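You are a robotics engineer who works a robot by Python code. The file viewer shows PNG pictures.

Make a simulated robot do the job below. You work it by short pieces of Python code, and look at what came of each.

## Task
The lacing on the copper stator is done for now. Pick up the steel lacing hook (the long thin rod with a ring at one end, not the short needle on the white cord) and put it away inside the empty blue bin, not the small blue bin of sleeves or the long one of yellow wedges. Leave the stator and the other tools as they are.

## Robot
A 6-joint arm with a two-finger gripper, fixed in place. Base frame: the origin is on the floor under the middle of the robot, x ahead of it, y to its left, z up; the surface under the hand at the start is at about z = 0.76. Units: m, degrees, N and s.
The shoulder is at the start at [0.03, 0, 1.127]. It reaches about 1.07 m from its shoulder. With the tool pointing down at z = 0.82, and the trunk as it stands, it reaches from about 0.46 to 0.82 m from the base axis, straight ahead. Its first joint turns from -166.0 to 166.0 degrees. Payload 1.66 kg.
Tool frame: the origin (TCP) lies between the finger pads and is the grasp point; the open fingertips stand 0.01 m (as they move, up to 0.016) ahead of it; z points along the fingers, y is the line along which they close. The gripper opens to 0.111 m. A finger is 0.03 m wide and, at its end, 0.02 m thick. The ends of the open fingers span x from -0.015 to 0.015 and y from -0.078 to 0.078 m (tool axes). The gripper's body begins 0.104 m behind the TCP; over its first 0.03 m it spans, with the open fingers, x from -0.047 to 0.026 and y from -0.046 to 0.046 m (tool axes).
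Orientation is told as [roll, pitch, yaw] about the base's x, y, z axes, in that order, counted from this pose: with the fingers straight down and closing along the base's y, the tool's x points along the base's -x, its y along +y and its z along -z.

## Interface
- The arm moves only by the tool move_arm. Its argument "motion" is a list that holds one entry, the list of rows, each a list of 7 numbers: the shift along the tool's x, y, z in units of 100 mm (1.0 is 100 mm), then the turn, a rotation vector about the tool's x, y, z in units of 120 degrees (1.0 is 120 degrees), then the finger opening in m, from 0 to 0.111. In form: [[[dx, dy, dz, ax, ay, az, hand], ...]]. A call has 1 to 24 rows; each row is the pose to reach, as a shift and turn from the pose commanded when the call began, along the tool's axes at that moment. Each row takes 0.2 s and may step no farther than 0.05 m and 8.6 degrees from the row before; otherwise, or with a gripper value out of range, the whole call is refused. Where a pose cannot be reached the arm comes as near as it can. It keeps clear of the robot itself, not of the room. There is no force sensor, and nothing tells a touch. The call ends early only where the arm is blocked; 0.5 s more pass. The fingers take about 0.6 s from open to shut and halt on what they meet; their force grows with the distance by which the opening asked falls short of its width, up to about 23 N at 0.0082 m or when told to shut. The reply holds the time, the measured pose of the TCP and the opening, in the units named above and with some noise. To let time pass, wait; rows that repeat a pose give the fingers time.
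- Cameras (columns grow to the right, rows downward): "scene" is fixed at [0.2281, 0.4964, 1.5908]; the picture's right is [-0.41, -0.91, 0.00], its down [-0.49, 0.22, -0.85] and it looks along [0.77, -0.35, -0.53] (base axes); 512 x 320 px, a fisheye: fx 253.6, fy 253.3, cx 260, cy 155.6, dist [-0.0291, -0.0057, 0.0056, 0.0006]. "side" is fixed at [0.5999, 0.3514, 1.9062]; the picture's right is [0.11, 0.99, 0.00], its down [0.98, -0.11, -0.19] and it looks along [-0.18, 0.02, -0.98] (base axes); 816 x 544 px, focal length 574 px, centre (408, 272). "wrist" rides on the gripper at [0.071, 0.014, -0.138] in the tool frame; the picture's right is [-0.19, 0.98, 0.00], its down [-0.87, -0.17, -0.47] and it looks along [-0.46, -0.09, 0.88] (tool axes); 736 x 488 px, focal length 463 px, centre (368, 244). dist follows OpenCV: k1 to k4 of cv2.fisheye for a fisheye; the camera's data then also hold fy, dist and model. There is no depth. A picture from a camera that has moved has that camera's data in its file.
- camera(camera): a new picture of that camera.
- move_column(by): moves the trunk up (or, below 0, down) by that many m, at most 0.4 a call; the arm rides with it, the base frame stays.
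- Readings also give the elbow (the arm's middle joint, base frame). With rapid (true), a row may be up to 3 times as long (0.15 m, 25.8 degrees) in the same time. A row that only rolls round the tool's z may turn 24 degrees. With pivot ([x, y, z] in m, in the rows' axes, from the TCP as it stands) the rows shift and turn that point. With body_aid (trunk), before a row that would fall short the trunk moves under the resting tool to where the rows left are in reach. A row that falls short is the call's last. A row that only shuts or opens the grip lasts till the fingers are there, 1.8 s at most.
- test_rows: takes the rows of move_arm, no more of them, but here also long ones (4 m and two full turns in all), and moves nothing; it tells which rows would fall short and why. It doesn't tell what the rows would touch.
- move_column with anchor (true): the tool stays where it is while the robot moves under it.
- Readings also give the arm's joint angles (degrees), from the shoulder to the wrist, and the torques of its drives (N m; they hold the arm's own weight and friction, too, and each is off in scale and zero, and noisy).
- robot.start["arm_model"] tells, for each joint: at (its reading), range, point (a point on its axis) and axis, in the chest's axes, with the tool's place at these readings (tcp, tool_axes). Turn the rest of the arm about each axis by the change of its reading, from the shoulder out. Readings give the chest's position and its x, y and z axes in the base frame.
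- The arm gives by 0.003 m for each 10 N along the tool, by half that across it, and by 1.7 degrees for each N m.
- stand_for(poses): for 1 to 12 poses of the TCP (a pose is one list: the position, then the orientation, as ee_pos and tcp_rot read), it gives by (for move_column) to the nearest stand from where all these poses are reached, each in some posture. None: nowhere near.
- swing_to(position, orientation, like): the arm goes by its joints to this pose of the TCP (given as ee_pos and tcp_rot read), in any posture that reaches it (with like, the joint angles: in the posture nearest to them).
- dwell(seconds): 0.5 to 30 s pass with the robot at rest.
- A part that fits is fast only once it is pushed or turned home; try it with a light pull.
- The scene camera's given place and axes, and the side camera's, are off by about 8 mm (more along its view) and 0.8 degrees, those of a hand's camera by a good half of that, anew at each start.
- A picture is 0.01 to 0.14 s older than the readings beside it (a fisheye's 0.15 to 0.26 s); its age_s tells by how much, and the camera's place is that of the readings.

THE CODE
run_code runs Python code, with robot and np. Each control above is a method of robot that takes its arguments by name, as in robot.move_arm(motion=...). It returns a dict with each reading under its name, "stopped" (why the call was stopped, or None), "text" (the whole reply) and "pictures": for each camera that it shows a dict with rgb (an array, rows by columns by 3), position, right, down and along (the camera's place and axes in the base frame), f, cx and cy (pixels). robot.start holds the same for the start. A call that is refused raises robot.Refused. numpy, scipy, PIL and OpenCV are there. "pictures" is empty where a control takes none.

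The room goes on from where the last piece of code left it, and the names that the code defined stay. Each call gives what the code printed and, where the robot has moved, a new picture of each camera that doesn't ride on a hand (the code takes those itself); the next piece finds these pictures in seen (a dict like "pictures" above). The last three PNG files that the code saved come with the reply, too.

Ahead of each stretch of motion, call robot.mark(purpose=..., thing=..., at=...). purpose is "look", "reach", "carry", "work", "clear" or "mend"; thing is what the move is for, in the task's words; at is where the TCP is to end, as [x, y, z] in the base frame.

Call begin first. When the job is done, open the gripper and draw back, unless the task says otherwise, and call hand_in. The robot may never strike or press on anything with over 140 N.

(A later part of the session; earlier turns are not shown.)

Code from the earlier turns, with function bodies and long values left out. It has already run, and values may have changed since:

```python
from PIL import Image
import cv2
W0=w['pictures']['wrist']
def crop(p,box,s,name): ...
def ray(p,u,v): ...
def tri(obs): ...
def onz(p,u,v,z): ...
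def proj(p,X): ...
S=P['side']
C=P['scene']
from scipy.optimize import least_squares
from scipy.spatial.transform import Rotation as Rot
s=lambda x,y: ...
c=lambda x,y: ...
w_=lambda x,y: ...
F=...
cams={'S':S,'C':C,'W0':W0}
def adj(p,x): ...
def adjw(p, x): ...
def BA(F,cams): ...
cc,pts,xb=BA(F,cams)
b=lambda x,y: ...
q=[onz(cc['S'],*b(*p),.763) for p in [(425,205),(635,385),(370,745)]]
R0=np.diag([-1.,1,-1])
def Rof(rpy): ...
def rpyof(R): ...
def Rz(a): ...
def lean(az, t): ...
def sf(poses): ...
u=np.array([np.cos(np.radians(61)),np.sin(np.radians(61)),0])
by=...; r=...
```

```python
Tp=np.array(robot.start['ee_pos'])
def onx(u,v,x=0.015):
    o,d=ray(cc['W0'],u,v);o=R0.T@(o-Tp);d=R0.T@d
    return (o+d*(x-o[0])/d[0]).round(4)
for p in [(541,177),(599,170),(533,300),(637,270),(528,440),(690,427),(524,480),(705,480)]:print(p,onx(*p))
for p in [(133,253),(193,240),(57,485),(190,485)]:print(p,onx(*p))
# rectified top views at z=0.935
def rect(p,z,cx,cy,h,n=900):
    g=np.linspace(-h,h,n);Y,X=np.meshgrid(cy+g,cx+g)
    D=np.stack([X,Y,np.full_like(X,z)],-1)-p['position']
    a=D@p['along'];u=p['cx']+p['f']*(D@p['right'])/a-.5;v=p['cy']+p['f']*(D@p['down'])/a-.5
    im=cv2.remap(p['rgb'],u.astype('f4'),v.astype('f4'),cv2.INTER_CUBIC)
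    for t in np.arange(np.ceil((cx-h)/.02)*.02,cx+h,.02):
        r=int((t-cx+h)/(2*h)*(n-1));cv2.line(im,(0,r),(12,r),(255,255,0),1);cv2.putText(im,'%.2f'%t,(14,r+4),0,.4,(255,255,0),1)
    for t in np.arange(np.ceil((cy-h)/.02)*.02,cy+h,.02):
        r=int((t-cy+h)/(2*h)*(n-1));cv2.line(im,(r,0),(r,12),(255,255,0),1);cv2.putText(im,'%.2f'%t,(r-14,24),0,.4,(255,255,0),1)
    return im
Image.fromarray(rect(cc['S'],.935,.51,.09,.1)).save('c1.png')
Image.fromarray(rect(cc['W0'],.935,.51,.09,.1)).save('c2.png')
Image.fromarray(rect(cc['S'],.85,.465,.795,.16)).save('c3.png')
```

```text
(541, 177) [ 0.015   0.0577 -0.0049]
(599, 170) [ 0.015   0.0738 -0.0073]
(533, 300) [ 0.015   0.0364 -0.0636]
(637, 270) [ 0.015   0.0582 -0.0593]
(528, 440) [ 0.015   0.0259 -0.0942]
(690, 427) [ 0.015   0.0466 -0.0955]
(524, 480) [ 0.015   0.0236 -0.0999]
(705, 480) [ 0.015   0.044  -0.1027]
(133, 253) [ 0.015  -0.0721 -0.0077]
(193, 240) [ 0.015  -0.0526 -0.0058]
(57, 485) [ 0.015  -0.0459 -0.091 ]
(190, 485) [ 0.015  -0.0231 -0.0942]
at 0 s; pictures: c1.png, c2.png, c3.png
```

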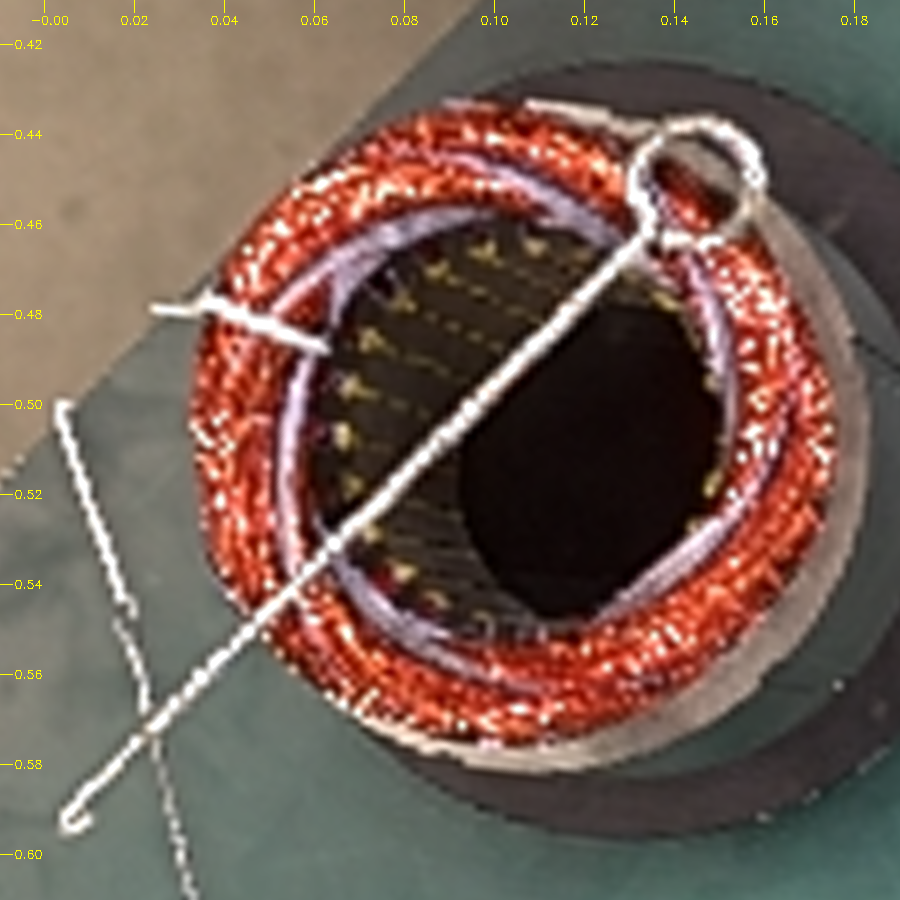

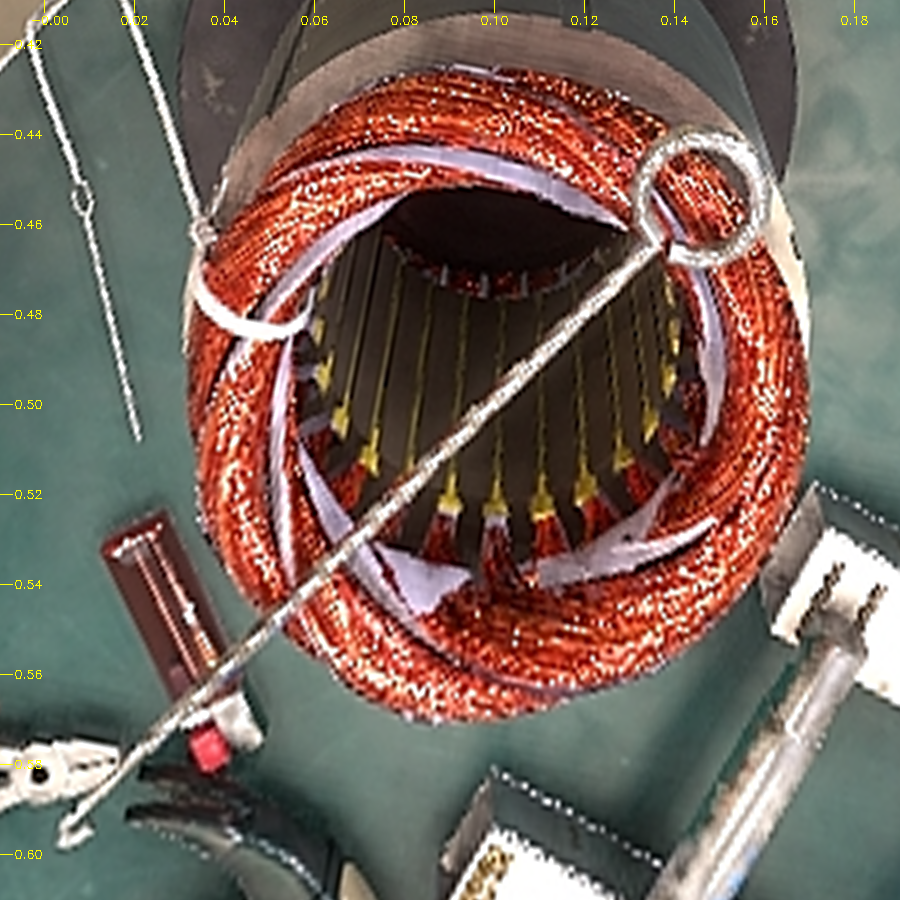

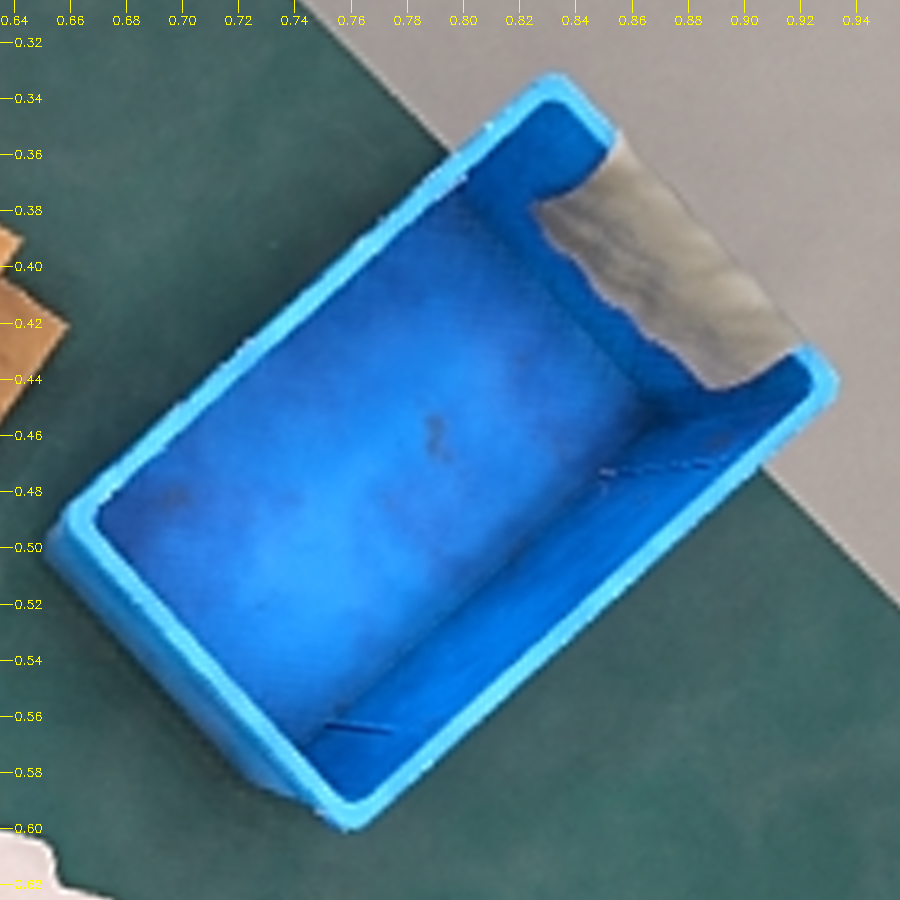

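```python
from scipy.optimize import minimize
BIN=dict(c=np.array([.466,.7965]),az=-47.6,zf=.763,zr=.847,Lf=.1025,Wf=.0595,Lr=.1115,Wr=.0695,lip=.007)
def binpts(B):
    pts_=[]
    def loop(L,W,z):
        t=np.linspace(-1,1,70)
        return np.r_[np.c_[t*L,t*0+W,t*0+z],np.c_[t*L,t*0-W,t*0+z],np.c_[t*0+L,t*W,t*0+z],np.c_[t*0-L,t*W,t*0+z]]
    for f in np.linspace(0,1,22):
        pts_.append(loop(B['Lf']+f*(B['Lr']-B['Lf']),B['Wf']+f*(B['Wr']-B['Wf']),B['zf']+f*(B['zr']-B['zf'])))
    pts_.append(loop(B['Lr']+B['lip'],B['Wr']+B['lip'],B['zr']))
    Q=np.vstack(pts_)@Rz(B['az']).T;Q[:,:2]+=B['c'];return Q
def sdbox(Q,c,h):
    d=np.abs(Q-c)-h;return np.linalg.norm(np.maximum(d,0),axis=1)+np.minimum(d.max(1),0)
def grip_clear(Q,p,R,g=0.02):
    L=(Q-p)@R;out=[]
    yt=g/2+.0105;yb=.027+g*.05;a=np.arctan2(yb-yt,.12)
    Lf=L.copy();Lf[:,1]=np.abs(Lf[:,1])
    Lf=(Lf-[0,(yt+yb)/2,-.044])@Rot.from_euler('x',a).as_matrix()
    out.append(sdbox(Lf,0,np.array([.015,.0105,.0606])).min())
    out.append(sdbox(L,np.array([-.0105,0,-.144]),np.array([.0365,.046,.04])).min())
    out.append(sdbox(L,np.array([.075,.014,-.148]),np.array([.024,.022,.024])).min())
    return np.array(out)
def tip_low(p,R,g=.02):
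    return min((p+R@np.array([x,y,.016]))[2] for x in(-.015,.015) for y in(-g/2-.021,g/2+.021))
def wall_in(B,X):
    l=Rz(-B['az'])@(X-np.r_[B['c'],0]);f=(l[2]-B['zf'])/(B['zr']-B['zf'])
    return np.array([B['Lf']+f*(B['Lr']-B['Lf'])-abs(l[0]),B['Wf']+f*(B['Wr']-B['Wf'])-abs(l[1])])
Qb=binpts(BIN)
def pose(x,s_,sg):
    # x: ring centre xyz, azimuth ring->tip, rod pitch (tip up), grasp pitch, roll about rod ; sg=+1 tool x toward ring
    a,pi,gp,ro=np.radians(x[3:7])
    d=np.array([np.cos(a)*np.cos(pi),np.sin(a)*np.cos(pi),np.sin(pi)])
    y=np.array([-np.sin(a),np.cos(a),0]);z=np.cross(-d,y)
    R=np.c_[-d,y,z]
    R=Rot.from_rotvec(ro*d).as_matrix()@R@Rot.from_euler('y',-gp).as_matrix()
    if sg<0:R=R@Rz(180)
    g=x[:3]+s_*d
    return g-R[:,2]*0.006,R,d
def solve(az0,s_,sg,clr,gpmax,B=BIN,Q=Qb,reach=.770):
    a=np.radians(az0);x0=np.r_[B['c']-.093*np.array([np.cos(a),np.sin(a)]),.80,az0,0,0,0]
    sc=np.array([.01,.01,.01,5,5,5,5])
    def cons(v):
        x=x0+v*sc;p,R,d=pose(x,s_,sg);w=p-.25*R[:,2]
        return np.r_[grip_clear(Q,p,R)-clr,reach-np.hypot(w[0]-.03,w[1]),tip_low(p,R)-B['zf']-.005,wall_in(B,x[:3])-.016-.005,wall_in(B,x[:3]+.2*d)-.007,x[2]-B['zf']-.012,(x[:3]+.2*d)[2]-B['zf']-.006,(gpmax-x[5])/1000,(gpmax+x[5])/1000]*100
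    def f(v):
        x=x0+v*sc;p,R,d=pose(x,s_,sg);return ((x[:3]+.075*d)[2]+.3*max(x[2],(x[:3]+.2*d)[2]))*100
    best=None
    for r0 in(-4,4):
        o=minimize(f,np.array([0,0,0,0,0,0,r0]),constraints={'type':'ineq','fun':cons},method='SLSQP',options=dict(maxiter=120))
        if cons(o.x).min()>-.03 and(best is None or o.fun<best.fun):best=o
    if best is None:return None
    x=x0+best.x*sc;p,R,d=pose(x,s_,sg)
    print(az0,s_,sg,'x',x.round(3),'ring h %.3f com h %.3f tip h %.3f'%(x[2]-B['zf'],(x[:3]+.075*d)[2]-B['zf'],(x[:3]+.2*d)[2]-B['zf']),'lean %.0f'%np.degrees(np.arccos(-R[2,2])),grip_clear(Q,p,R).round(3))
    return x
np.set_printoptions(suppress=True,linewidth=170)
for az0 in(106.4,-21.6,158.4,-73.6):
    for s_ in(.045,.06,.085):
        for gm in (0.1,20):
            solve(az0,s_,1,.010,gm)
```

```text
106.4 0.045 1 x [  0.535   0.746   0.784 126.74   18.818   0.1   -30.266] ring h 0.021 com h 0.045 tip h 0.085 lean 35 [0.01  0.011 0.021]
106.4 0.045 1 x [  0.529   0.74    0.788 116.853  13.591  12.948 -24.757] ring h 0.025 com h 0.042 tip h 0.072 lean 36 [0.01  0.01  0.018]
106.4 0.06 1 x [  0.537   0.749   0.78  132.056  20.018  -0.1   -31.5  ] ring h 0.017 com h 0.042 tip h 0.085 lean 37 [0.01  0.01  0.017]
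106.4 0.06 1 x [  0.525   0.736   0.788 115.201  12.045  18.293 -23.39 ] ring h 0.025 com h 0.041 tip h 0.067 lean 38 [0.01  0.01  0.013]
106.4 0.085 1 x [  0.535   0.747   0.775 128.234  20.595   0.1   -33.426] ring h 0.012 com h 0.038 tip h 0.082 lean 39 [0.01  0.011 0.011]
106.4 0.085 1 x [  0.518   0.729   0.792 112.835   8.391  20.    -26.483] ring h 0.029 com h 0.040 tip h 0.059 lean 39 [0.01  0.013 0.01 ]
-21.6 0.045 1 x [  0.407   0.862   0.828 -32.068 -16.315   0.1    39.174] ring h 0.065 com h 0.044 tip h 0.009 lean 42 [0.01  0.01  0.075]
-21.6 0.045 1 x [  0.409   0.864   0.828 -32.552 -17.133   3.438  40.132] ring h 0.065 com h 0.043 tip h 0.006 lean 42 [0.01  0.01  0.073]
-21.6 0.06 1 x [  0.404   0.86    0.827 -30.364 -13.618   0.1    38.939] ring h 0.064 com h 0.046 tip h 0.017 lean 41 [0.01  0.01  0.071]
-21.6 0.06 1 x [  0.408   0.863   0.828 -32.158 -16.453   5.792  40.084] ring h 0.065 com h 0.044 tip h 0.008 lean 41 [0.01  0.01  0.068]
-21.6 0.085 1 x [  0.399   0.852   0.811 -27.068  -0.     -0.1    37.916] ring h 0.048 com h 0.048 tip h 0.048 lean 38 [0.01  0.023 0.062]
-21.6 0.085 1 x [  0.398   0.851   0.809 -26.642   0.    -11.44   39.646] ring h 0.046 com h 0.046 tip h 0.046 lean 41 [0.01  0.014 0.062]
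158.4 0.045 1 x [  0.555   0.762   0.803 161.607  -5.187   0.1   -33.997] ring h 0.040 com h 0.033 tip h 0.022 lean 34 [0.01  0.016 0.047]
158.4 0.045 1 x [  0.554   0.762   0.805 161.316 -10.491   7.94  -35.645] ring h 0.042 com h 0.029 tip h 0.006 lean 35 [0.01  0.012 0.045]
158.4 0.06 1 x [  0.556   0.762   0.802 155.111   0.      0.1   -35.537] ring h 0.039 com h 0.039 tip h 0.039 lean 36 [0.01  0.018 0.04 ]
158.4 0.06 1 x [    0.44      0.885     0.775 -3670.935 57607.116   -20.     -929.13 ] ring h 0.012 com h 0.021 tip h 0.037 lean 141 [0.01  0.039 0.087]
158.4 0.085 1 x [  0.553   0.762   0.784 148.973  13.393  -0.1   -36.684] ring h 0.021 com h 0.038 tip h 0.067 lean 39 [0.01  0.01  0.021]
158.4 0.085 1 x [  0.557   0.762   0.808 153.408   0.     10.149 -37.294] ring h 0.045 com h 0.045 tip h 0.045 lean 38 [0.01  0.017 0.033]
-73.6 0.045 1 x [  0.431   0.885   0.837 -57.207 -19.795  -0.1    41.946] ring h 0.074 com h 0.048 tip h 0.006 lean 46 [0.01  0.014 0.078]
-73.6 0.045 1 x [  0.452   0.878   0.824 -78.146 -15.814 -18.875  23.746] ring h 0.061 com h 0.040 tip h 0.006 lean 42 [0.01  0.01  0.089]
-73.6 0.06 1 x [  0.431   0.886   0.837 -56.772 -19.948  -0.1    38.856] ring h 0.074 com h 0.049 tip h 0.006 lean 43 [0.01  0.013 0.078]
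-73.6 0.06 1 x [  0.453   0.879   0.826 -77.382 -16.691 -20.     18.115] ring h 0.063 com h 0.042 tip h 0.006 lean 41 [0.01  0.01  0.092]
-73.6 0.085 1 x [  0.431   0.886   0.839 -55.481 -20.219  -0.1    34.988] ring h 0.076 com h 0.050 tip h 0.007 lean 40 [0.01  0.01  0.077]
-73.6 0.085 1 x [  0.44    0.892   0.823 -66.693  -9.561 -20.     26.114] ring h 0.060 com h 0.048 tip h 0.027 lean 39 [0.01  0.01  0.085]
at 0 s; pictures: none, as the robot has not moved
```

```python
def solve(az0,s_,sg,clr,gpr,B=BIN,Q=Qb,reach=.772,g=.014,n=6,wc=.004):
    a=np.radians(az0);x0=np.r_[B['c']-.093*np.array([np.cos(a),np.sin(a)]),.80,az0,0,0,0]
    sc=np.array([.01,.01,.01,5,5,5,5])
    def cons(v):
        x=x0+v*sc;p,R,d=pose(x,s_,sg);w=p-.25*R[:,2]
        return np.r_[grip_clear(Q,p,R,g)-clr,reach-np.hypot(w[0]-.03,w[1]),tip_low(p,R,g)-B['zf']-.005,wall_in(B,x[:3])-.016-wc,wall_in(B,x[:3]+.2*d)-.002-wc,x[2]-B['zf']-.012,(x[:3]+.2*d)[2]-B['zf']-.005]*100
    def f(v):
        x=x0+v*sc;p,R,d=pose(x,s_,sg);return ((x[:3]+.075*d)[2]+.3*max(x[2],(x[:3]+.2*d)[2]))*100
    best=None;rng=np.random.default_rng(0)
    bd=[(-5,5),(-5,5),(-4,6),(-8,8),(-5,5),(gpr[0]/5,gpr[1]/5),(-10,10)]
    sgn=-1 if 60<az0<240 else 1
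    for i in range(n):
        v0=rng.normal(size=7)*.7;v0[5]=np.mean(gpr)/5;v0[6]=6.5*sgn
        o=minimize(f,v0,bounds=bd,constraints={'type':'ineq','fun':cons},method='SLSQP',options=dict(maxiter=100))
        if cons(o.x).min()>-.03 and(best is None or o.fun<best.fun):best=o
    if best is None:return None
    x=x0+best.x*sc;p,R,d=pose(x,s_,sg)
    print(az0,s_,sg,'x',x.round(3),'ring h %.3f com h %.3f tip h %.3f'%(x[2]-B['zf'],(x[:3]+.075*d)[2]-B['zf'],(x[:3]+.2*d)[2]-B['zf']),'lean %.0f'%np.degrees(np.arccos(-R[2,2])),grip_clear(Q,p,R,g).round(3))
    return x
for az0,s_ in((106.4,.065),(-21.6,.075),(158.4,.065),(-21.6,.16)):
    for gm in ((-.1,.1),(-15,15)):
        solve(az0,s_,1,.009,gm)
```

```text
106.4 0.065 1 x [  0.534   0.745   0.778 125.005  17.798   0.1   -32.108] ring h 0.015 com h 0.038 tip h 0.077 lean 36 [0.009 0.009 0.016]
106.4 0.065 1 x [  0.525   0.736   0.785 115.243  10.709  15.    -26.02 ] ring h 0.022 com h 0.036 tip h 0.060 lean 36 [0.009 0.009 0.013]
-21.6 0.075 1 x [  0.402   0.858   0.818 -29.386  -9.951  -0.1    38.213] ring h 0.055 com h 0.042 tip h 0.021 lean 39 [0.009 0.009 0.063]
-21.6 0.075 1 x [  0.401   0.855   0.806 -27.868   0.    -12.15   39.471] ring h 0.043 com h 0.043 tip h 0.043 lean 41 [0.009 0.011 0.061]
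158.4 0.065 1 x [  0.557   0.762   0.799 153.666  -0.      0.1   -35.269] ring h 0.036 com h 0.036 tip h 0.036 lean 35 [0.009 0.015 0.037]
158.4 0.065 1 x [  0.556   0.762   0.797 153.782  -0.      7.349 -36.553] ring h 0.034 com h 0.034 tip h 0.034 lean 37 [0.009 0.01  0.028]
-21.6 0.16 1 x [  0.38    0.83    0.775 -24.256   6.507  -0.1    32.272] ring h 0.012 com h 0.020 tip h 0.035 lean 33 [0.009 0.012 0.043]
-21.6 0.16 1 x [  0.381   0.832   0.775 -25.092   6.379  -1.134  32.523] ring h 0.012 com h 0.020 tip h 0.034 lean 33 [0.009 0.012 0.044]
at 0 s; pictures: none, as the robot has not moved
```

```python
from scipy.spatial.transform import Slerp
cmd=[np.array([0.3599,0.0935,1.1427]),R0.copy(),0.111]
def rows_of(poses,base=None):
    p0,Rb=(base or cmd)[:2]
    return [[float(a) for a in list(Rb.T@(p-p0)/.1)+list(np.degrees(Rot.from_matrix(Rb.T@R).as_rotvec())/120)+[g]] for p,R,g in poses]
def go(poses):
    global cmd
    r=robot.move_arm(motion=[rows_of(poses)])
    print(r['text'])
    if r['stopped'] is None: cmd=[poses[-1][0].copy(),poses[-1][1].copy(),poses[-1][2]]
    return r
def bez(ctrl,t):
    c=[np.array(a,float) for a in ctrl]
    while len(c)>1:c=[a+(b-a)*t for a,b in zip(c[:-1],c[1:])]
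    return c[0]
def path(ctrl,R1,g1,n,start=None,rs=(0,1),gs=(0,1)):
    p0,Ra,g0=start or cmd
    ts=np.linspace(0,1,400);Pp=np.array([bez([p0]+list(ctrl),t) for t in ts])
    L=np.r_[0,np.cumsum(np.linalg.norm(np.diff(Pp,axis=0),axis=1))];L/=L[-1]
    v=np.sin(np.pi*(np.arange(n)+.5)/n)**.7;f=np.cumsum(v)/v.sum()
    sl=Slerp([0,1],Rot.from_matrix([Ra,R1]));out=[]
    for a in f:
        p=np.array([np.interp(a,L,Pp[:,k]) for k in range(3)])
        out.append((p,sl(np.clip((a-rs[0])/(rs[1]-rs[0]),0,1)).as_matrix(),float(g0+(g1-g0)*np.clip((a-gs[0])/(gs[1]-gs[0]),0,1))))
    return out
def steps(poses,start=None):
    q=[start or cmd]+list(poses)
    return max(np.linalg.norm(b[0]-a[0]) for a,b in zip(q,q[1:])),max(np.degrees(Rot.from_matrix(a[1].T@b[1]).magnitude()) for a,b in zip(q,q[1:]))
neck=pts['neck'];dd=np.array([.704,-.710,0]);dd/=np.linalg.norm(dd)
G=neck+dd*(.165-.015);G[2]=.9385
Rg=Rz(np.degrees(np.arctan2(dd[1],dd[0])))@R0
print(G,rpyof(Rg))
for rc in(.768,.775):
    x=solve(-21.6,.165,1,.014,(-.1,.1),reach=rc)
    p,R,d=pose(x,.165,1)
    print(p.round(3),rpyof(R).round(1))
    ps=[(G+[0,0,.05],Rg,.04),(G,Rg,.04),(G+[0,0,.07],Rg,0),(p+[-.02,-.04,.14],R,0),(p,R,0)]
    print(robot.test_rows(motion=[rows_of(ps)])['text'])
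```

```text
[0.56795136 0.0298195  0.9385    ] [  0.           0.         -45.24312066]
-21.6 0.165 1 x [  0.379   0.831   0.775 -25.704  11.93   -0.1    31.907] ring h 0.012 com h 0.028 tip h 0.053 lean 34 [0.014 0.026 0.049]
[0.523 0.758 0.814] [ 31.9 -11.8 -25.6]
every row is in reach
-21.6 0.165 1 x [  0.379   0.831   0.775 -25.802  11.634  -0.1    31.515] ring h 0.012 com h 0.027 tip h 0.052 lean 33 [0.014 0.026 0.049]
[0.522 0.758 0.813] [ 31.5 -11.5 -25.7]
every row is in reach
at 0 s; pictures: scene, side
```

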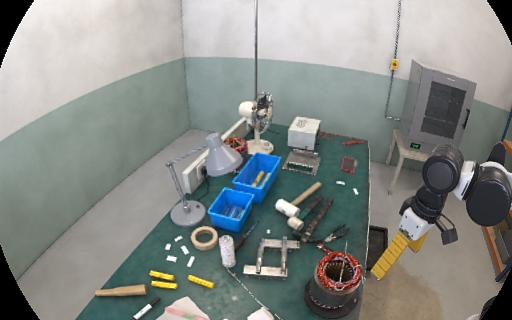

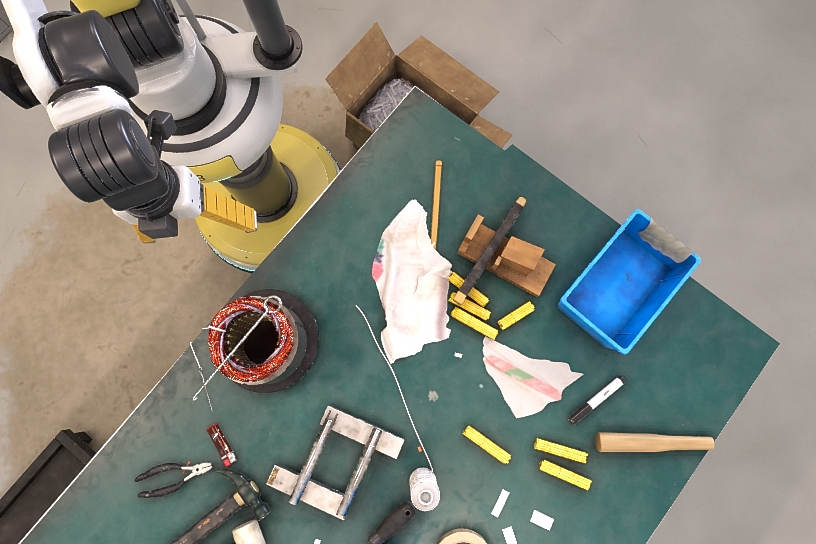

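```python
pre=G+[0,0,.045]
ps=path([pre+[0,0,.09],pre],Rg,.036,9,rs=(0,.92),gs=(0,.8))
print(steps(ps))
robot.mark(purpose='reach',thing='steel lacing hook',at=[float(a) for a in G])
r=go(ps)
W1=robot.camera(camera='wrist')['pictures']['wrist'];T1=(np.array(r['ee_pos']),Rof(r['tcp_rot']))
Image.fromarray(W1['rgb']).resize((1472,976),Image.BICUBIC).save('w1.png')
```

```text
(np.float64(0.044512089476037096), np.float64(7.692651456764232))
clock: 2.2
ee_pos: [0.5682, 0.0296, 0.9819]
tcp_rot: [0.1, 0.2, -45.3]
opening: 0.0365
joint angles: [-3.0, 28.3, 0.0, 130.9, 0.2, 90.0, 48.4]
joint torques: [0.22, -24.56, -0.56, -11.03, 0.01, -0.03, 0.02]
elbow: [0.2075, 0.0095, 1.4577]
joints allow a turn about the tool's z of: [120.0, -220.0]
trunk travel left (down, up): [-0.125, 0.465]
chest position: [0.0001, 0.0001, 1.1287]
chest axes: [[1.0, 0.0, -0.0001], [0.0, 1.0, 0.0], [0.0001, 0.0, 1.0]]
at 2 s; pictures: scene, side, w1.png
```

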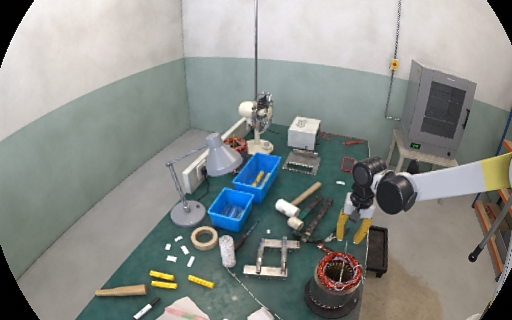

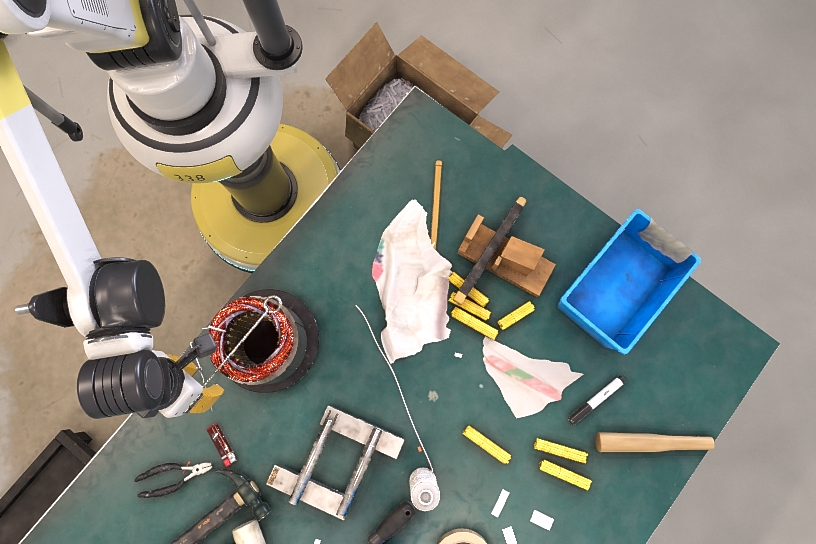

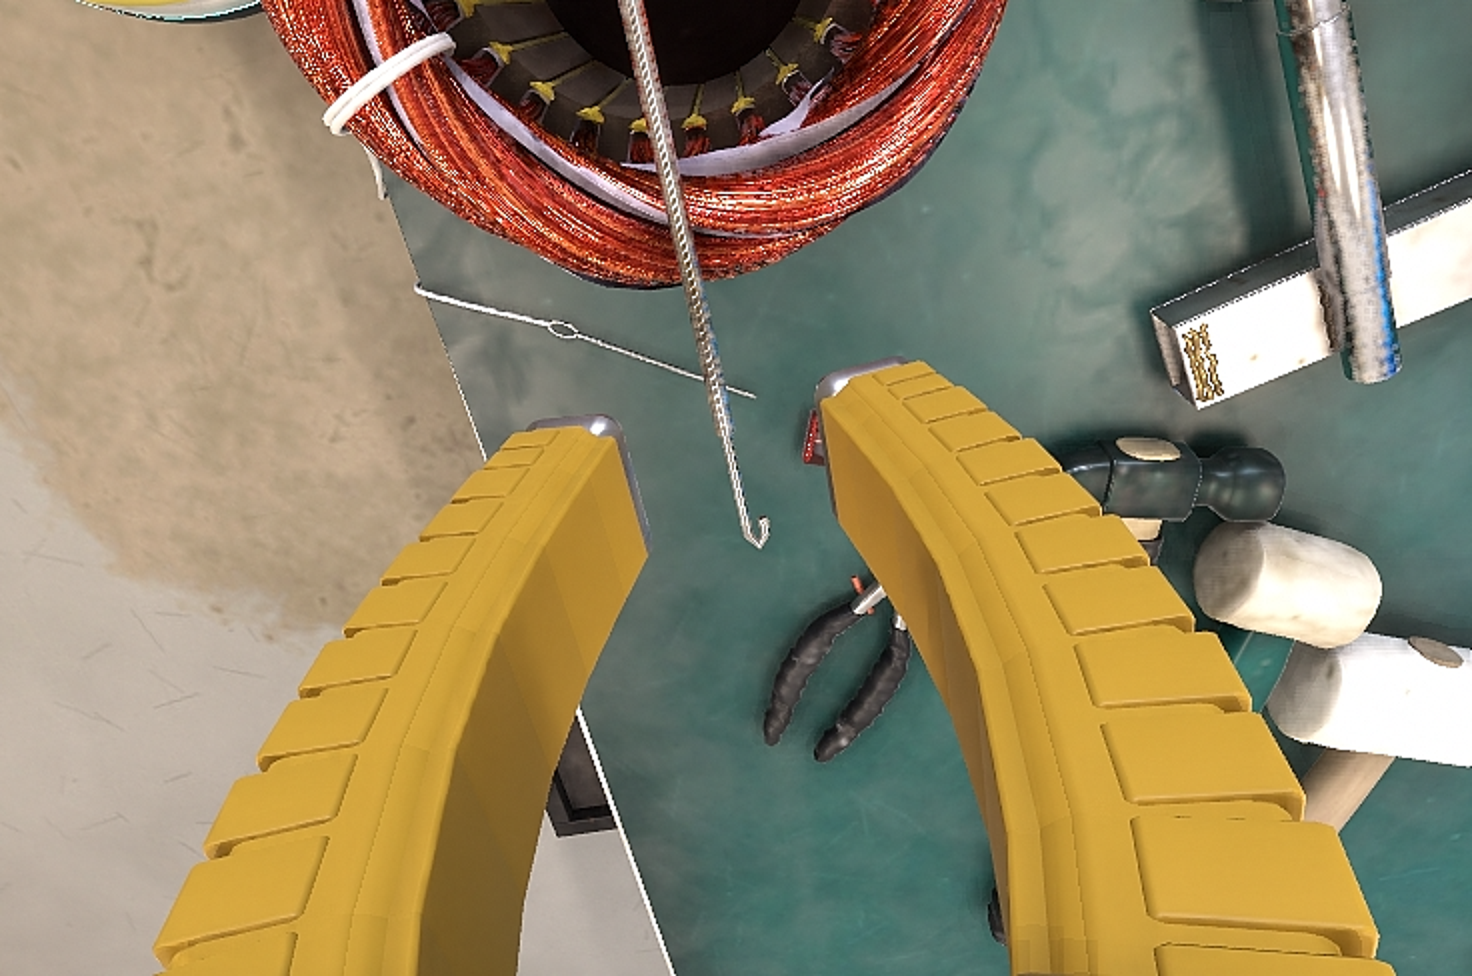

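```python
crop(W1,(240,150,500,320),5,'c1.png')
crop(seen['scene'],(320,185,395,290),9,'c2.png')
cams['W1']=W1
v=lambda x,y:('W1',x/2,y/2)
F['tip'][0].append(v(759,546));F['ntip'][0].append(v(755,396));F['fc'][0].append(v(1200,407))
F['eye']=([w_(169,485),v(563,329)],1)
F['cedge']=([w_(118,406),v(417,288),s(213,38)],1)
F['tip']=([o for o in F['tip'][0] if o[0]!='C'],0)
cc,pts,xb=BA(F,cams)
def onxT(p,T,u,v_,x=0.015):
    o,d=ray(p,u,v_);o=T[1].T@(o-T[0]);d=T[1].T@d
    return (o+d*(x-o[0])/d[0]).round(4)
for nm,cam in(('nom',W1),('adj',cc['W1'])):
    print(nm)
    print('L inner',[onxT(cam,T1,a/2,b_/2)[1:].tolist() for a,b_ in[(613,437),(545,540),(497,630),(455,745),(428,850),(418,970)]])
    print('R inner',[onxT(cam,T1,a/2,b_/2)[1:].tolist() for a,b_ in[(820,403),(892,488),(940,560),(983,680),(1008,830),(1012,970)]])
    print('L inner far',[onxT(cam,T1,a/2,b_/2,-.015)[1:].tolist() for a,b_ in[(647,552),(580,705),(552,780),(530,870),(520,970)]])
    print('L outer',[onxT(cam,T1,a/2,b_/2)[1:].tolist() for a,b_ in[(512,435),(420,538),(345,630),(260,760),(155,945)]])
    print('R outer',[onxT(cam,T1,a/2,b_/2)[1:].tolist() for a,b_ in[(922,362),(1060,468),(1192,622),(1303,800),(1377,935)]])
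```

```text
cost 13.225026536771036 table 0.7598 0.0039
[ 0.0002 -0.0014 -0.0001] [-0.27  0.32 -0.14]
[-0.0001 -0.0015  0.0134] [ 0.71  0.47 -0.01]
[-0.001  -0.001  -0.0015] [0.02 0.53 0.11]
blot [0.6385 0.4034 0.7594] [0.003  0.0032 0.004 ] [0.1, 0.4, 0.1]
dot [0.631  0.4992 0.7598] [0.0033 0.0038 0.004 ] [0.2, 0.3, 0.1]
wp [0.5664 0.4626 0.7601] [0.0031 0.0035 0.0041] [0.2, 0.1]
strip [0.8506 0.5059 0.7592] [0.0042 0.0041 0.0041] [0.2, 0.0, 0.2]
rect [0.8891 0.5796 0.7597] [0.0046 0.0046 0.0042] [0.0, 0.1]
sw [0.8804 0.1554 0.7608] [0.0036 0.0028 0.0043] [0.9, 0.2, 1.0]
or [0.7352 0.3652 0.7598] [0.0033 0.0033 0.0042] [0.1, 0.2]
ntip [ 0.6189 -0.0254  0.7603] [0.0015 0.0015 0.0041] [0.6, 0.2, 0.2]
btn [ 0.7169 -0.0007  0.7686] [0.0024 0.002  0.0046] [0.5, 0.8, 0.1]
ring [0.4513 0.144  0.9405] [0.0017 0.0016 0.0037] [0.3, 0.4, 0.1]
tip [0.5941 0.0032 0.94  ] [0.0015 0.0014 0.0036] [1.0, 0.4, 0.3]
neck [0.4625 0.1348 0.94  ] [0.0018 0.0017 0.004 ] [0.9, 0.3]
cend [0.4461 0.2722 0.7593] [0.0022 0.0024 0.0041] [0.3, 0.2]
spot [0.4245 0.0385 0.776 ] [0.0025 0.0019 0.0083] [0.1, 0.0]
st3 [0.9169 0.5156 0.7597] [0.005  0.0046 0.0041] [0.1, 0.0]
st4 [0.9875 0.5293 0.7598] [0.0055 0.0048 0.0042] [0.0, 0.0]
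fc [0.7617 0.0757 0.7842] [0.0027 0.0021 0.0043] [0.5, 0.5, 0.1, 0.2]
eye [ 0.5384 -0.0442  0.7604] [0.0012 0.0014 0.0041] [0.7, 0.4]
cedge [ 0.4822 -0.0614  0.7588] [0.0012 0.0013 0.004 ] [0.7, 0.3, 0.1]
nom
L inner [[-0.0159, -0.0059], [-0.0215, -0.0348], [-0.0236, -0.0532], [-0.0235, -0.071], [-0.0224, -0.0833], [-0.0198, -0.0943]]
R inner [[0.0165, -0.007], [0.023, -0.0365], [0.0255, -0.0535], [0.0255, -0.0729], [0.0235, -0.0891], [0.021, -0.0996]]
L inner far [[-0.019, 0.0083], [-0.0257, -0.0317], [-0.0273, -0.046], [-0.0275, -0.0604], [-0.026, -0.0734]]
L outer [[-0.0341, 0.0023], [-0.0404, -0.0283], [-0.0435, -0.0482], [-0.0441, -0.069], [-0.0433, -0.0891]]
R outer [[0.0335, 0.0019], [0.0427, -0.0385], [0.0448, -0.0695], [0.0437, -0.0899], [0.0426, -0.1002]]
adj
L inner [[-0.0161, -0.003], [-0.0221, -0.0325], [-0.0244, -0.0515], [-0.0245, -0.0697], [-0.0235, -0.0823], [-0.021, -0.0936]]
R inner [[0.0172, -0.0042], [0.0236, -0.0345], [0.0261, -0.052], [0.0259, -0.072], [0.0237, -0.0886], [0.021, -0.0994]]
L inner far [[-0.0187, 0.0102], [-0.0259, -0.0304], [-0.0277, -0.045], [-0.028, -0.0595], [-0.0266, -0.0728]]
L outer [[-0.0346, 0.0055], [-0.0414, -0.0258], [-0.0447, -0.0462], [-0.0457, -0.0675], [-0.045, -0.0881]]
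R outer [[0.0348, 0.0048], [0.0439, -0.0366], [0.0458, -0.0685], [0.0445, -0.0895], [0.0433, -0.1002]]
at 2 s; pictures: c1.png, c2.png
```

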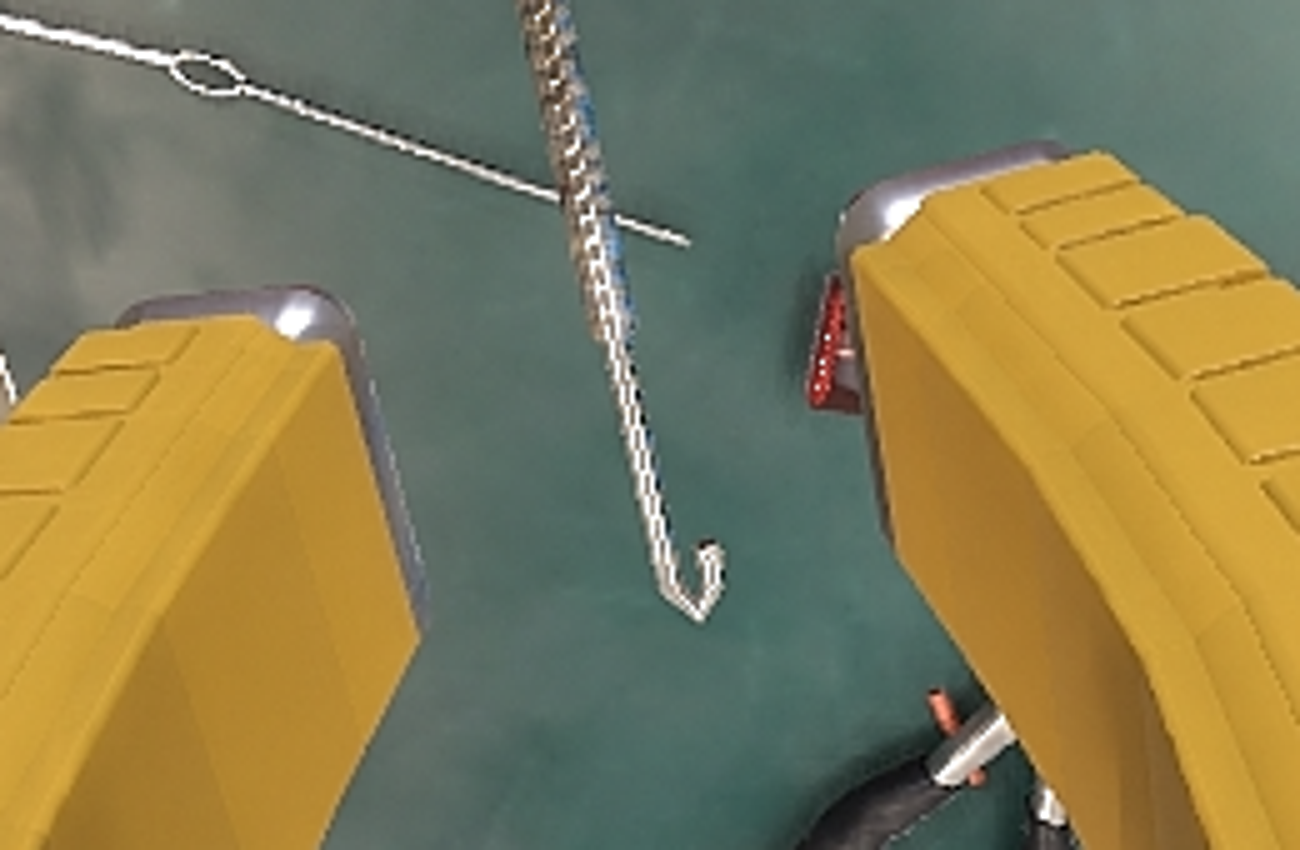

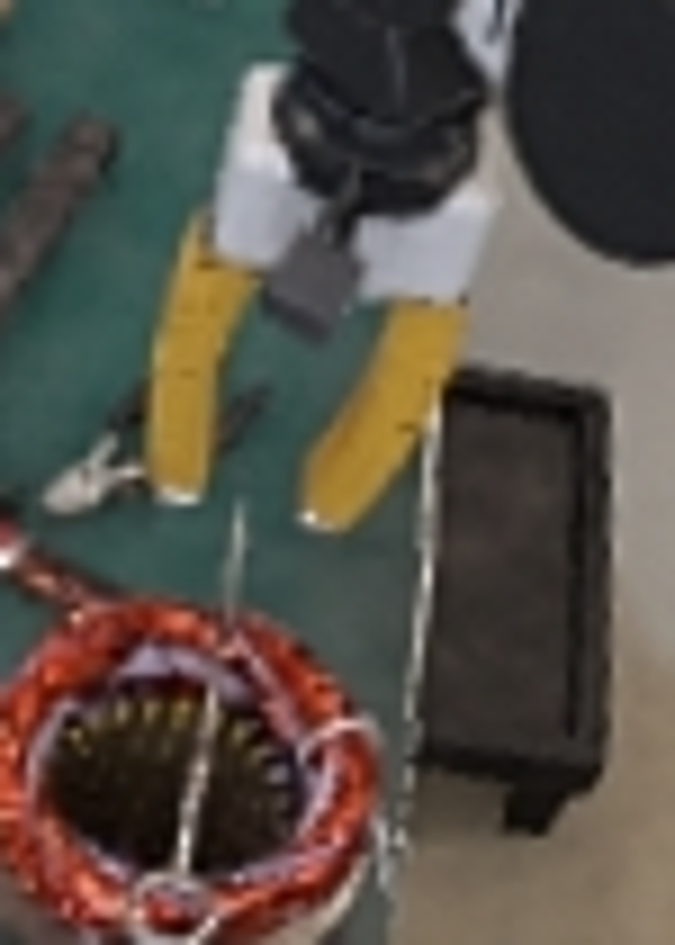

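```python
def fprof(g):
    # inner and outer outline (y,z) of a finger at opening g
    k=g/.0365
    inn=np.array([[0,.005],[.014,-.029],[.0203,-.047],[.0236,-.068],[.021,-.104]])+k*np.array([[.0175,.002],[.010,0],[.006,0],[.003,0],[0,0]])
    out=np.array([[.018,.015],[.035,-.021],[.042,-.045],[.045,-.068],[.043,-.104]])+k*np.array([[.0185,0],[.009,0],[.005,0],[.0025,0],[0,0]])
    return inn,out
def grip_clear(Q,p,R,g=0.02):
    L=(Q-p)@R;out=[]
    Lf=L.copy();Lf[:,1]=np.abs(Lf[:,1]);inn,o=fprof(g);m=(inn+o)/2;ds=[]
    for a,b_ in zip(m[:-1],m[1:]):
        e=b_-a;l=np.linalg.norm(e);e/=l;M=np.array([[1,0,0],[0,e[1],-e[0]],[0,e[0],e[1]]]).T
        ds.append(sdbox((Lf-np.r_[0,(a+b_)/2])@M,0,np.array([.015,.0108,l/2+.001])).min())
    out.append(min(ds))
    out.append(sdbox(L,np.array([-.0105,0,-.144]),np.array([.0365,.046,.04])).min())
    out.append(sdbox(L,np.array([.075,.014,-.148]),np.array([.024,.022,.024])).min())
    return np.array(out)
def tip_low(p,R,g=.02):
    o=fprof(g)[1]
    return min((p+R@np.array([x,sy*y,z]))[2] for x in(-.015,.015) for sy in(-1,1) for y,z in o)
def pose(x,s_,sg,off=.002):
    a,pi,gp,ro=np.radians(x[3:7])
    d=np.array([np.cos(a)*np.cos(pi),np.sin(a)*np.cos(pi),np.sin(pi)])
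    y=np.array([-np.sin(a),np.cos(a),0]);z=np.cross(-d,y)
    R=np.c_[-d,y,z]
    R=Rot.from_rotvec(ro*d).as_matrix()@R@Rot.from_euler('y',-gp).as_matrix()
    if sg<0:R=R@Rz(180)
    return x[:3]+s_*d-R[:,2]*off,R,d
# true reach at the trunk's present height
for wr in(.77,.776,.782,.788,.794):
    R=lean(57,30)@Rz(-25)@R0;u=np.array([np.cos(np.radians(57)),np.sin(np.radians(57)),0])
    p=np.array([.03,0,.81])+u*(wr+.125)
    print(wr,robot.test_rows(motion=[rows_of([(p+[0,0,.1],R,0),(p,R,0)])])['text'][:200])
for az0,s_ in((106.4,.068),(-21.6,.07),(158.4,.068),(-21.6,.158)):
    solve(az0,s_,1,.008,(-.1,.1),g=.025,reach=.775,n=4)
```

```text
0.77 every row is in reach
0.776 every row is in reach
0.782 every row is in reach
0.788 every row is in reach
0.794 would fall short: row 2 (row 2: joint 2 at its end (1 is at the shoulder); short by 0.015 m and 0.0 degrees; the last pose is in reach with the trunk moved by -0.05 m; with body_aid the robot looks fo
106.4 0.068 1 x [  0.542   0.752   0.784 135.296  18.183   0.1   -32.946] ring h 0.021 com h 0.044 tip h 0.083 lean 37 [0.008 0.011 0.017]
-21.6 0.07 1 x [  0.412   0.864   0.834 -33.083 -17.949  -0.1    38.837] ring h 0.071 com h 0.048 tip h 0.010 lean 42 [0.008 0.008 0.07 ]
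158.4 0.068 1 x [  0.559   0.762   0.811 152.225   0.      0.1   -35.694] ring h 0.048 com h 0.048 tip h 0.048 lean 36 [0.008 0.023 0.045]
-21.6 0.158 1 x [  0.384   0.826   0.775 -23.567  12.064  -0.1    31.175] ring h 0.012 com h 0.028 tip h 0.054 lean 33 [0.008 0.021 0.045]
at 2 s; pictures: scene, side
```

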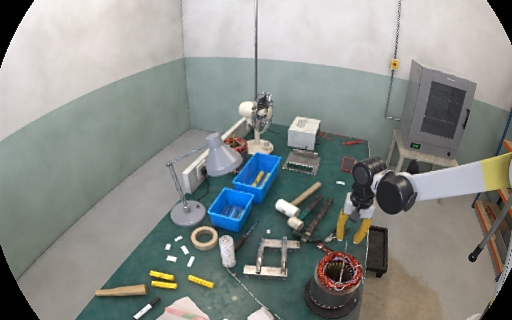

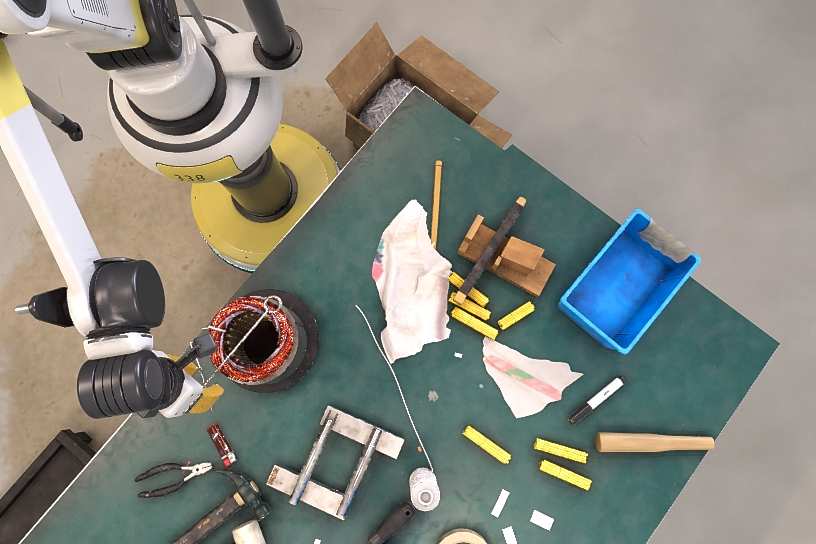

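```python
zr=.940
L1=np.array([onz(cc['W1'],a/2,b_/2,zr) for a,b_ in[(631,5),(657,120),(686,250),(712,370),(725,438),(749,535)]])
print(L1.round(4))
Lp=np.vstack([L1,pts['neck']])[:,:2];m=Lp.mean(0);dd=np.linalg.svd(Lp-m)[2][0];dd*=np.sign(dd[0]);nn=np.array([-dd[1],dd[0]])
print('az',np.degrees(np.arctan2(dd[1],dd[0])),((Lp-m)@nn).round(4))
s0=(pts['ring'][:2]-m)@dd;O=m+s0*dd
print('s',((Lp-O)@dd).round(4),'tip',(pts['tip'][:2]-O)@dd,'ring off',(pts['ring'][:2]-O)@nn)
# bore centre from wedge tops in W1 (circle) and winding outline
for z in(.90,.91,.92,.93):
    for nm,px in(('outer',[(265,5),(335,115),(430,205),(540,263),(650,290),(770,268),(890,195),(965,100),(1005,10)]),('inner',[(440,55),(500,110),(580,152),(660,160),(760,143),(830,110),(870,40)])):
        q=np.array([onz(cc['W1'],a/2,b_/2,z)[:2] for a,b_ in px]);sol=np.linalg.lstsq(np.c_[2*q,np.ones(len(q))],(q**2).sum(1),rcond=None)[0]
        print(z,nm,sol[:2].round(4),np.sqrt(sol[2]+sol[:2]@sol[:2]).round(4),'s,n',((sol[:2]-O)@dd).round(4),((sol[:2]-O)@nn).round(4))
def solve2(az0,s_,clr,gpr,B=BIN,Q=Qb,reach=.785,g=.022,n=5,wc=.004,pit=-1):
    a=np.radians(az0);x0=np.r_[B['c']-.093*np.array([np.cos(a),np.sin(a)]),.81,az0,0,0,0]
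    sc=np.array([.01,.01,.01,5,5,5,5])
    def cons(v):
        x=x0+v*sc;p,R,d=pose(x,s_,1);w=p-.25*R[:,2]
        return np.r_[grip_clear(Q,p,R,g)-clr,reach-np.hypot(w[0]-.03,w[1]),tip_low(p,R,g)-B['zf']-.005,wall_in(B,x[:3])-.016-wc,wall_in(B,x[:3]+.2*d)-.002-wc,x[2]-B['zf']-.013,(x[:3]+.2*d)[2]-B['zf']-.006]*100
    def f(v):
        x=x0+v*sc;p,R,d=pose(x,s_,1);return ((x[:3]+.068*d)[2]+.05*(x[2] if pit>0 else (x[:3]+.2*d)[2]))*100
    best=None;rng=np.random.default_rng(0)
    bd=[(-5,5),(-5,5),(-4,6),(-8,8),(-5,0) if pit<0 else (0,5),(gpr[0]/5,gpr[1]/5),(-10,10)]
    sgn=-1 if 60<az0<240 else 1
    for i in range(n):
        v0=rng.normal(size=7)*.7;v0[5]=np.mean(gpr)/5;v0[6]=6.5*sgn;v0[4]=2*pit
        o=minimize(f,v0,bounds=bd,constraints={'type':'ineq','fun':cons},method='SLSQP',options=dict(maxiter=100))
        if cons(o.x).min()>-.03 and(best is None or o.fun<best.fun):best=o
    if best is None:return None
    x=x0+best.x*sc;p,R,d=pose(x,s_,1)
    print(az0,s_,'x',x.round(3),'ring h %.3f com h %.3f tip h %.3f'%(x[2]-B['zf'],(x[:3]+.068*d)[2]-B['zf'],(x[:3]+.2*d)[2]-B['zf']),'lean %.0f'%np.degrees(np.arccos(-R[2,2])),grip_clear(Q,p,R,g).round(3))
    return x
for az0,pit in((106.4,1),(-21.6,-1),(158.4,-1)):
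    for gpr in((-.1,.1),(-12,12)):
        solve2(az0,.069,.007,gpr,pit=pit,n=3)
```

```text
[[0.5141 0.0806 0.94  ]
 [0.5275 0.0673 0.94  ]
 [0.5444 0.0504 0.94  ]
 [0.562  0.0327 0.94  ]
 [0.5728 0.0213 0.94  ]
 [0.5906 0.0042 0.94  ]]
az -45.5645476429922 [-0.0006 -0.0003 -0.      0.0001 -0.0002  0.0006  0.0005]
s [0.0893 0.1081 0.132  0.1571 0.1727 0.1974 0.0145] tip 0.20051379681608913 ring off -0.0010311352982558769
0.9 outer [0.5019 0.0964] 0.0802 s,n 0.0695 0.0018
0.9 inner [0.5015 0.1016] 0.0571 s,n 0.0654 0.0051
0.91 outer [0.5031 0.0961] 0.0766 s,n 0.0705 0.0024
0.91 inner [0.5026 0.1011] 0.0545 s,n 0.0665 0.0056
0.92 outer [0.5042 0.0958] 0.0729 s,n 0.0714 0.003
0.92 inner [0.5037 0.1006] 0.0519 s,n 0.0677 0.006
0.93 outer [0.5053 0.0956] 0.0693 s,n 0.0724 0.0036
0.93 inner [0.5049 0.1001] 0.0493 s,n 0.0689 0.0065
106.4 0.069 x [  0.532   0.743   0.776 122.505  19.113   0.1   -28.287] ring h 0.013 com h 0.035 tip h 0.078 lean 34 [0.007 0.011 0.014]
106.4 0.069 x [  0.524   0.736   0.776 114.121  16.793  10.297 -21.846] ring h 0.013 com h 0.033 tip h 0.071 lean 35 [0.007 0.009 0.007]
-21.6 0.069 x [  0.41    0.865   0.823 -32.74  -15.712  -0.1    36.166] ring h 0.060 com h 0.042 tip h 0.006 lean 39 [0.007 0.009 0.065]
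-21.6 0.069 x [  0.409   0.864   0.822 -32.334 -15.431  -6.505  36.218] ring h 0.059 com h 0.041 tip h 0.006 lean 42 [0.007 0.008 0.064]
158.4 0.069 x [  0.557   0.762   0.803 152.655  -0.      0.1   -32.62 ] ring h 0.040 com h 0.040 tip h 0.040 lean 33 [0.007 0.021 0.043]
158.4 0.069 x [  0.558   0.762   0.81  152.015 -10.844  11.993 -34.001] ring h 0.047 com h 0.034 tip h 0.009 lean 33 [0.007 0.013 0.036]
at 2 s; pictures: none, as the robot has not moved
```

```python
G=np.r_[O+dd*.069,.9415]
Rg=Rz(-45.5)@R0
ps=path([G+[0.0,0,.048],G+[0,0,.035],G],Rg,.022,7,gs=(0,.5))
print(G,steps(ps));print(np.array([p[0] for p in ps]).round(3))
robot.mark(purpose='reach',thing='steel lacing hook',at=[float(a) for a in G])
r=go(ps)
W2=robot.camera(camera='wrist')['pictures']['wrist'];T2=(np.array(r['ee_pos']),Rof(r['tcp_rot']))
Image.fromarray(W2['rgb']).resize((1472,976),Image.BICUBIC).save('w1.png')
```

```text
[0.50032843 0.09548127 0.9415    ] (np.float64(0.024744162627778312), np.float64(0.05143154242597255))
[[0.562 0.036 0.984]
 [0.549 0.048 0.985]
 [0.532 0.064 0.985]
 [0.515 0.081 0.981]
 [0.502 0.094 0.968]
 [0.5   0.095 0.95 ]
 [0.5   0.095 0.942]]
clock: 4.0
ee_pos: [0.4995, 0.094, 0.9388]
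tcp_rot: [0.1, -0.2, -45.3]
opening: 0.0227
joint angles: [-11.3, 26.5, 0.0, 142.2, 0.0, 89.8, 56.7]
joint torques: [0.12, -21.59, -0.38, -9.9, 0.17, 0.14, 0.1]
elbow: [0.1956, 0.034, 1.4618]
joints allow a turn about the tool's z of: [110.0, -230.0]
trunk travel left (down, up): [-0.125, 0.465]
chest position: [0.0, 0.0001, 1.1287]
chest axes: [[1.0, 0.0, -0.0001], [0.0, 1.0, 0.0], [0.0001, 0.0, 1.0]]
at 4 s; pictures: scene, side, w1.png
```

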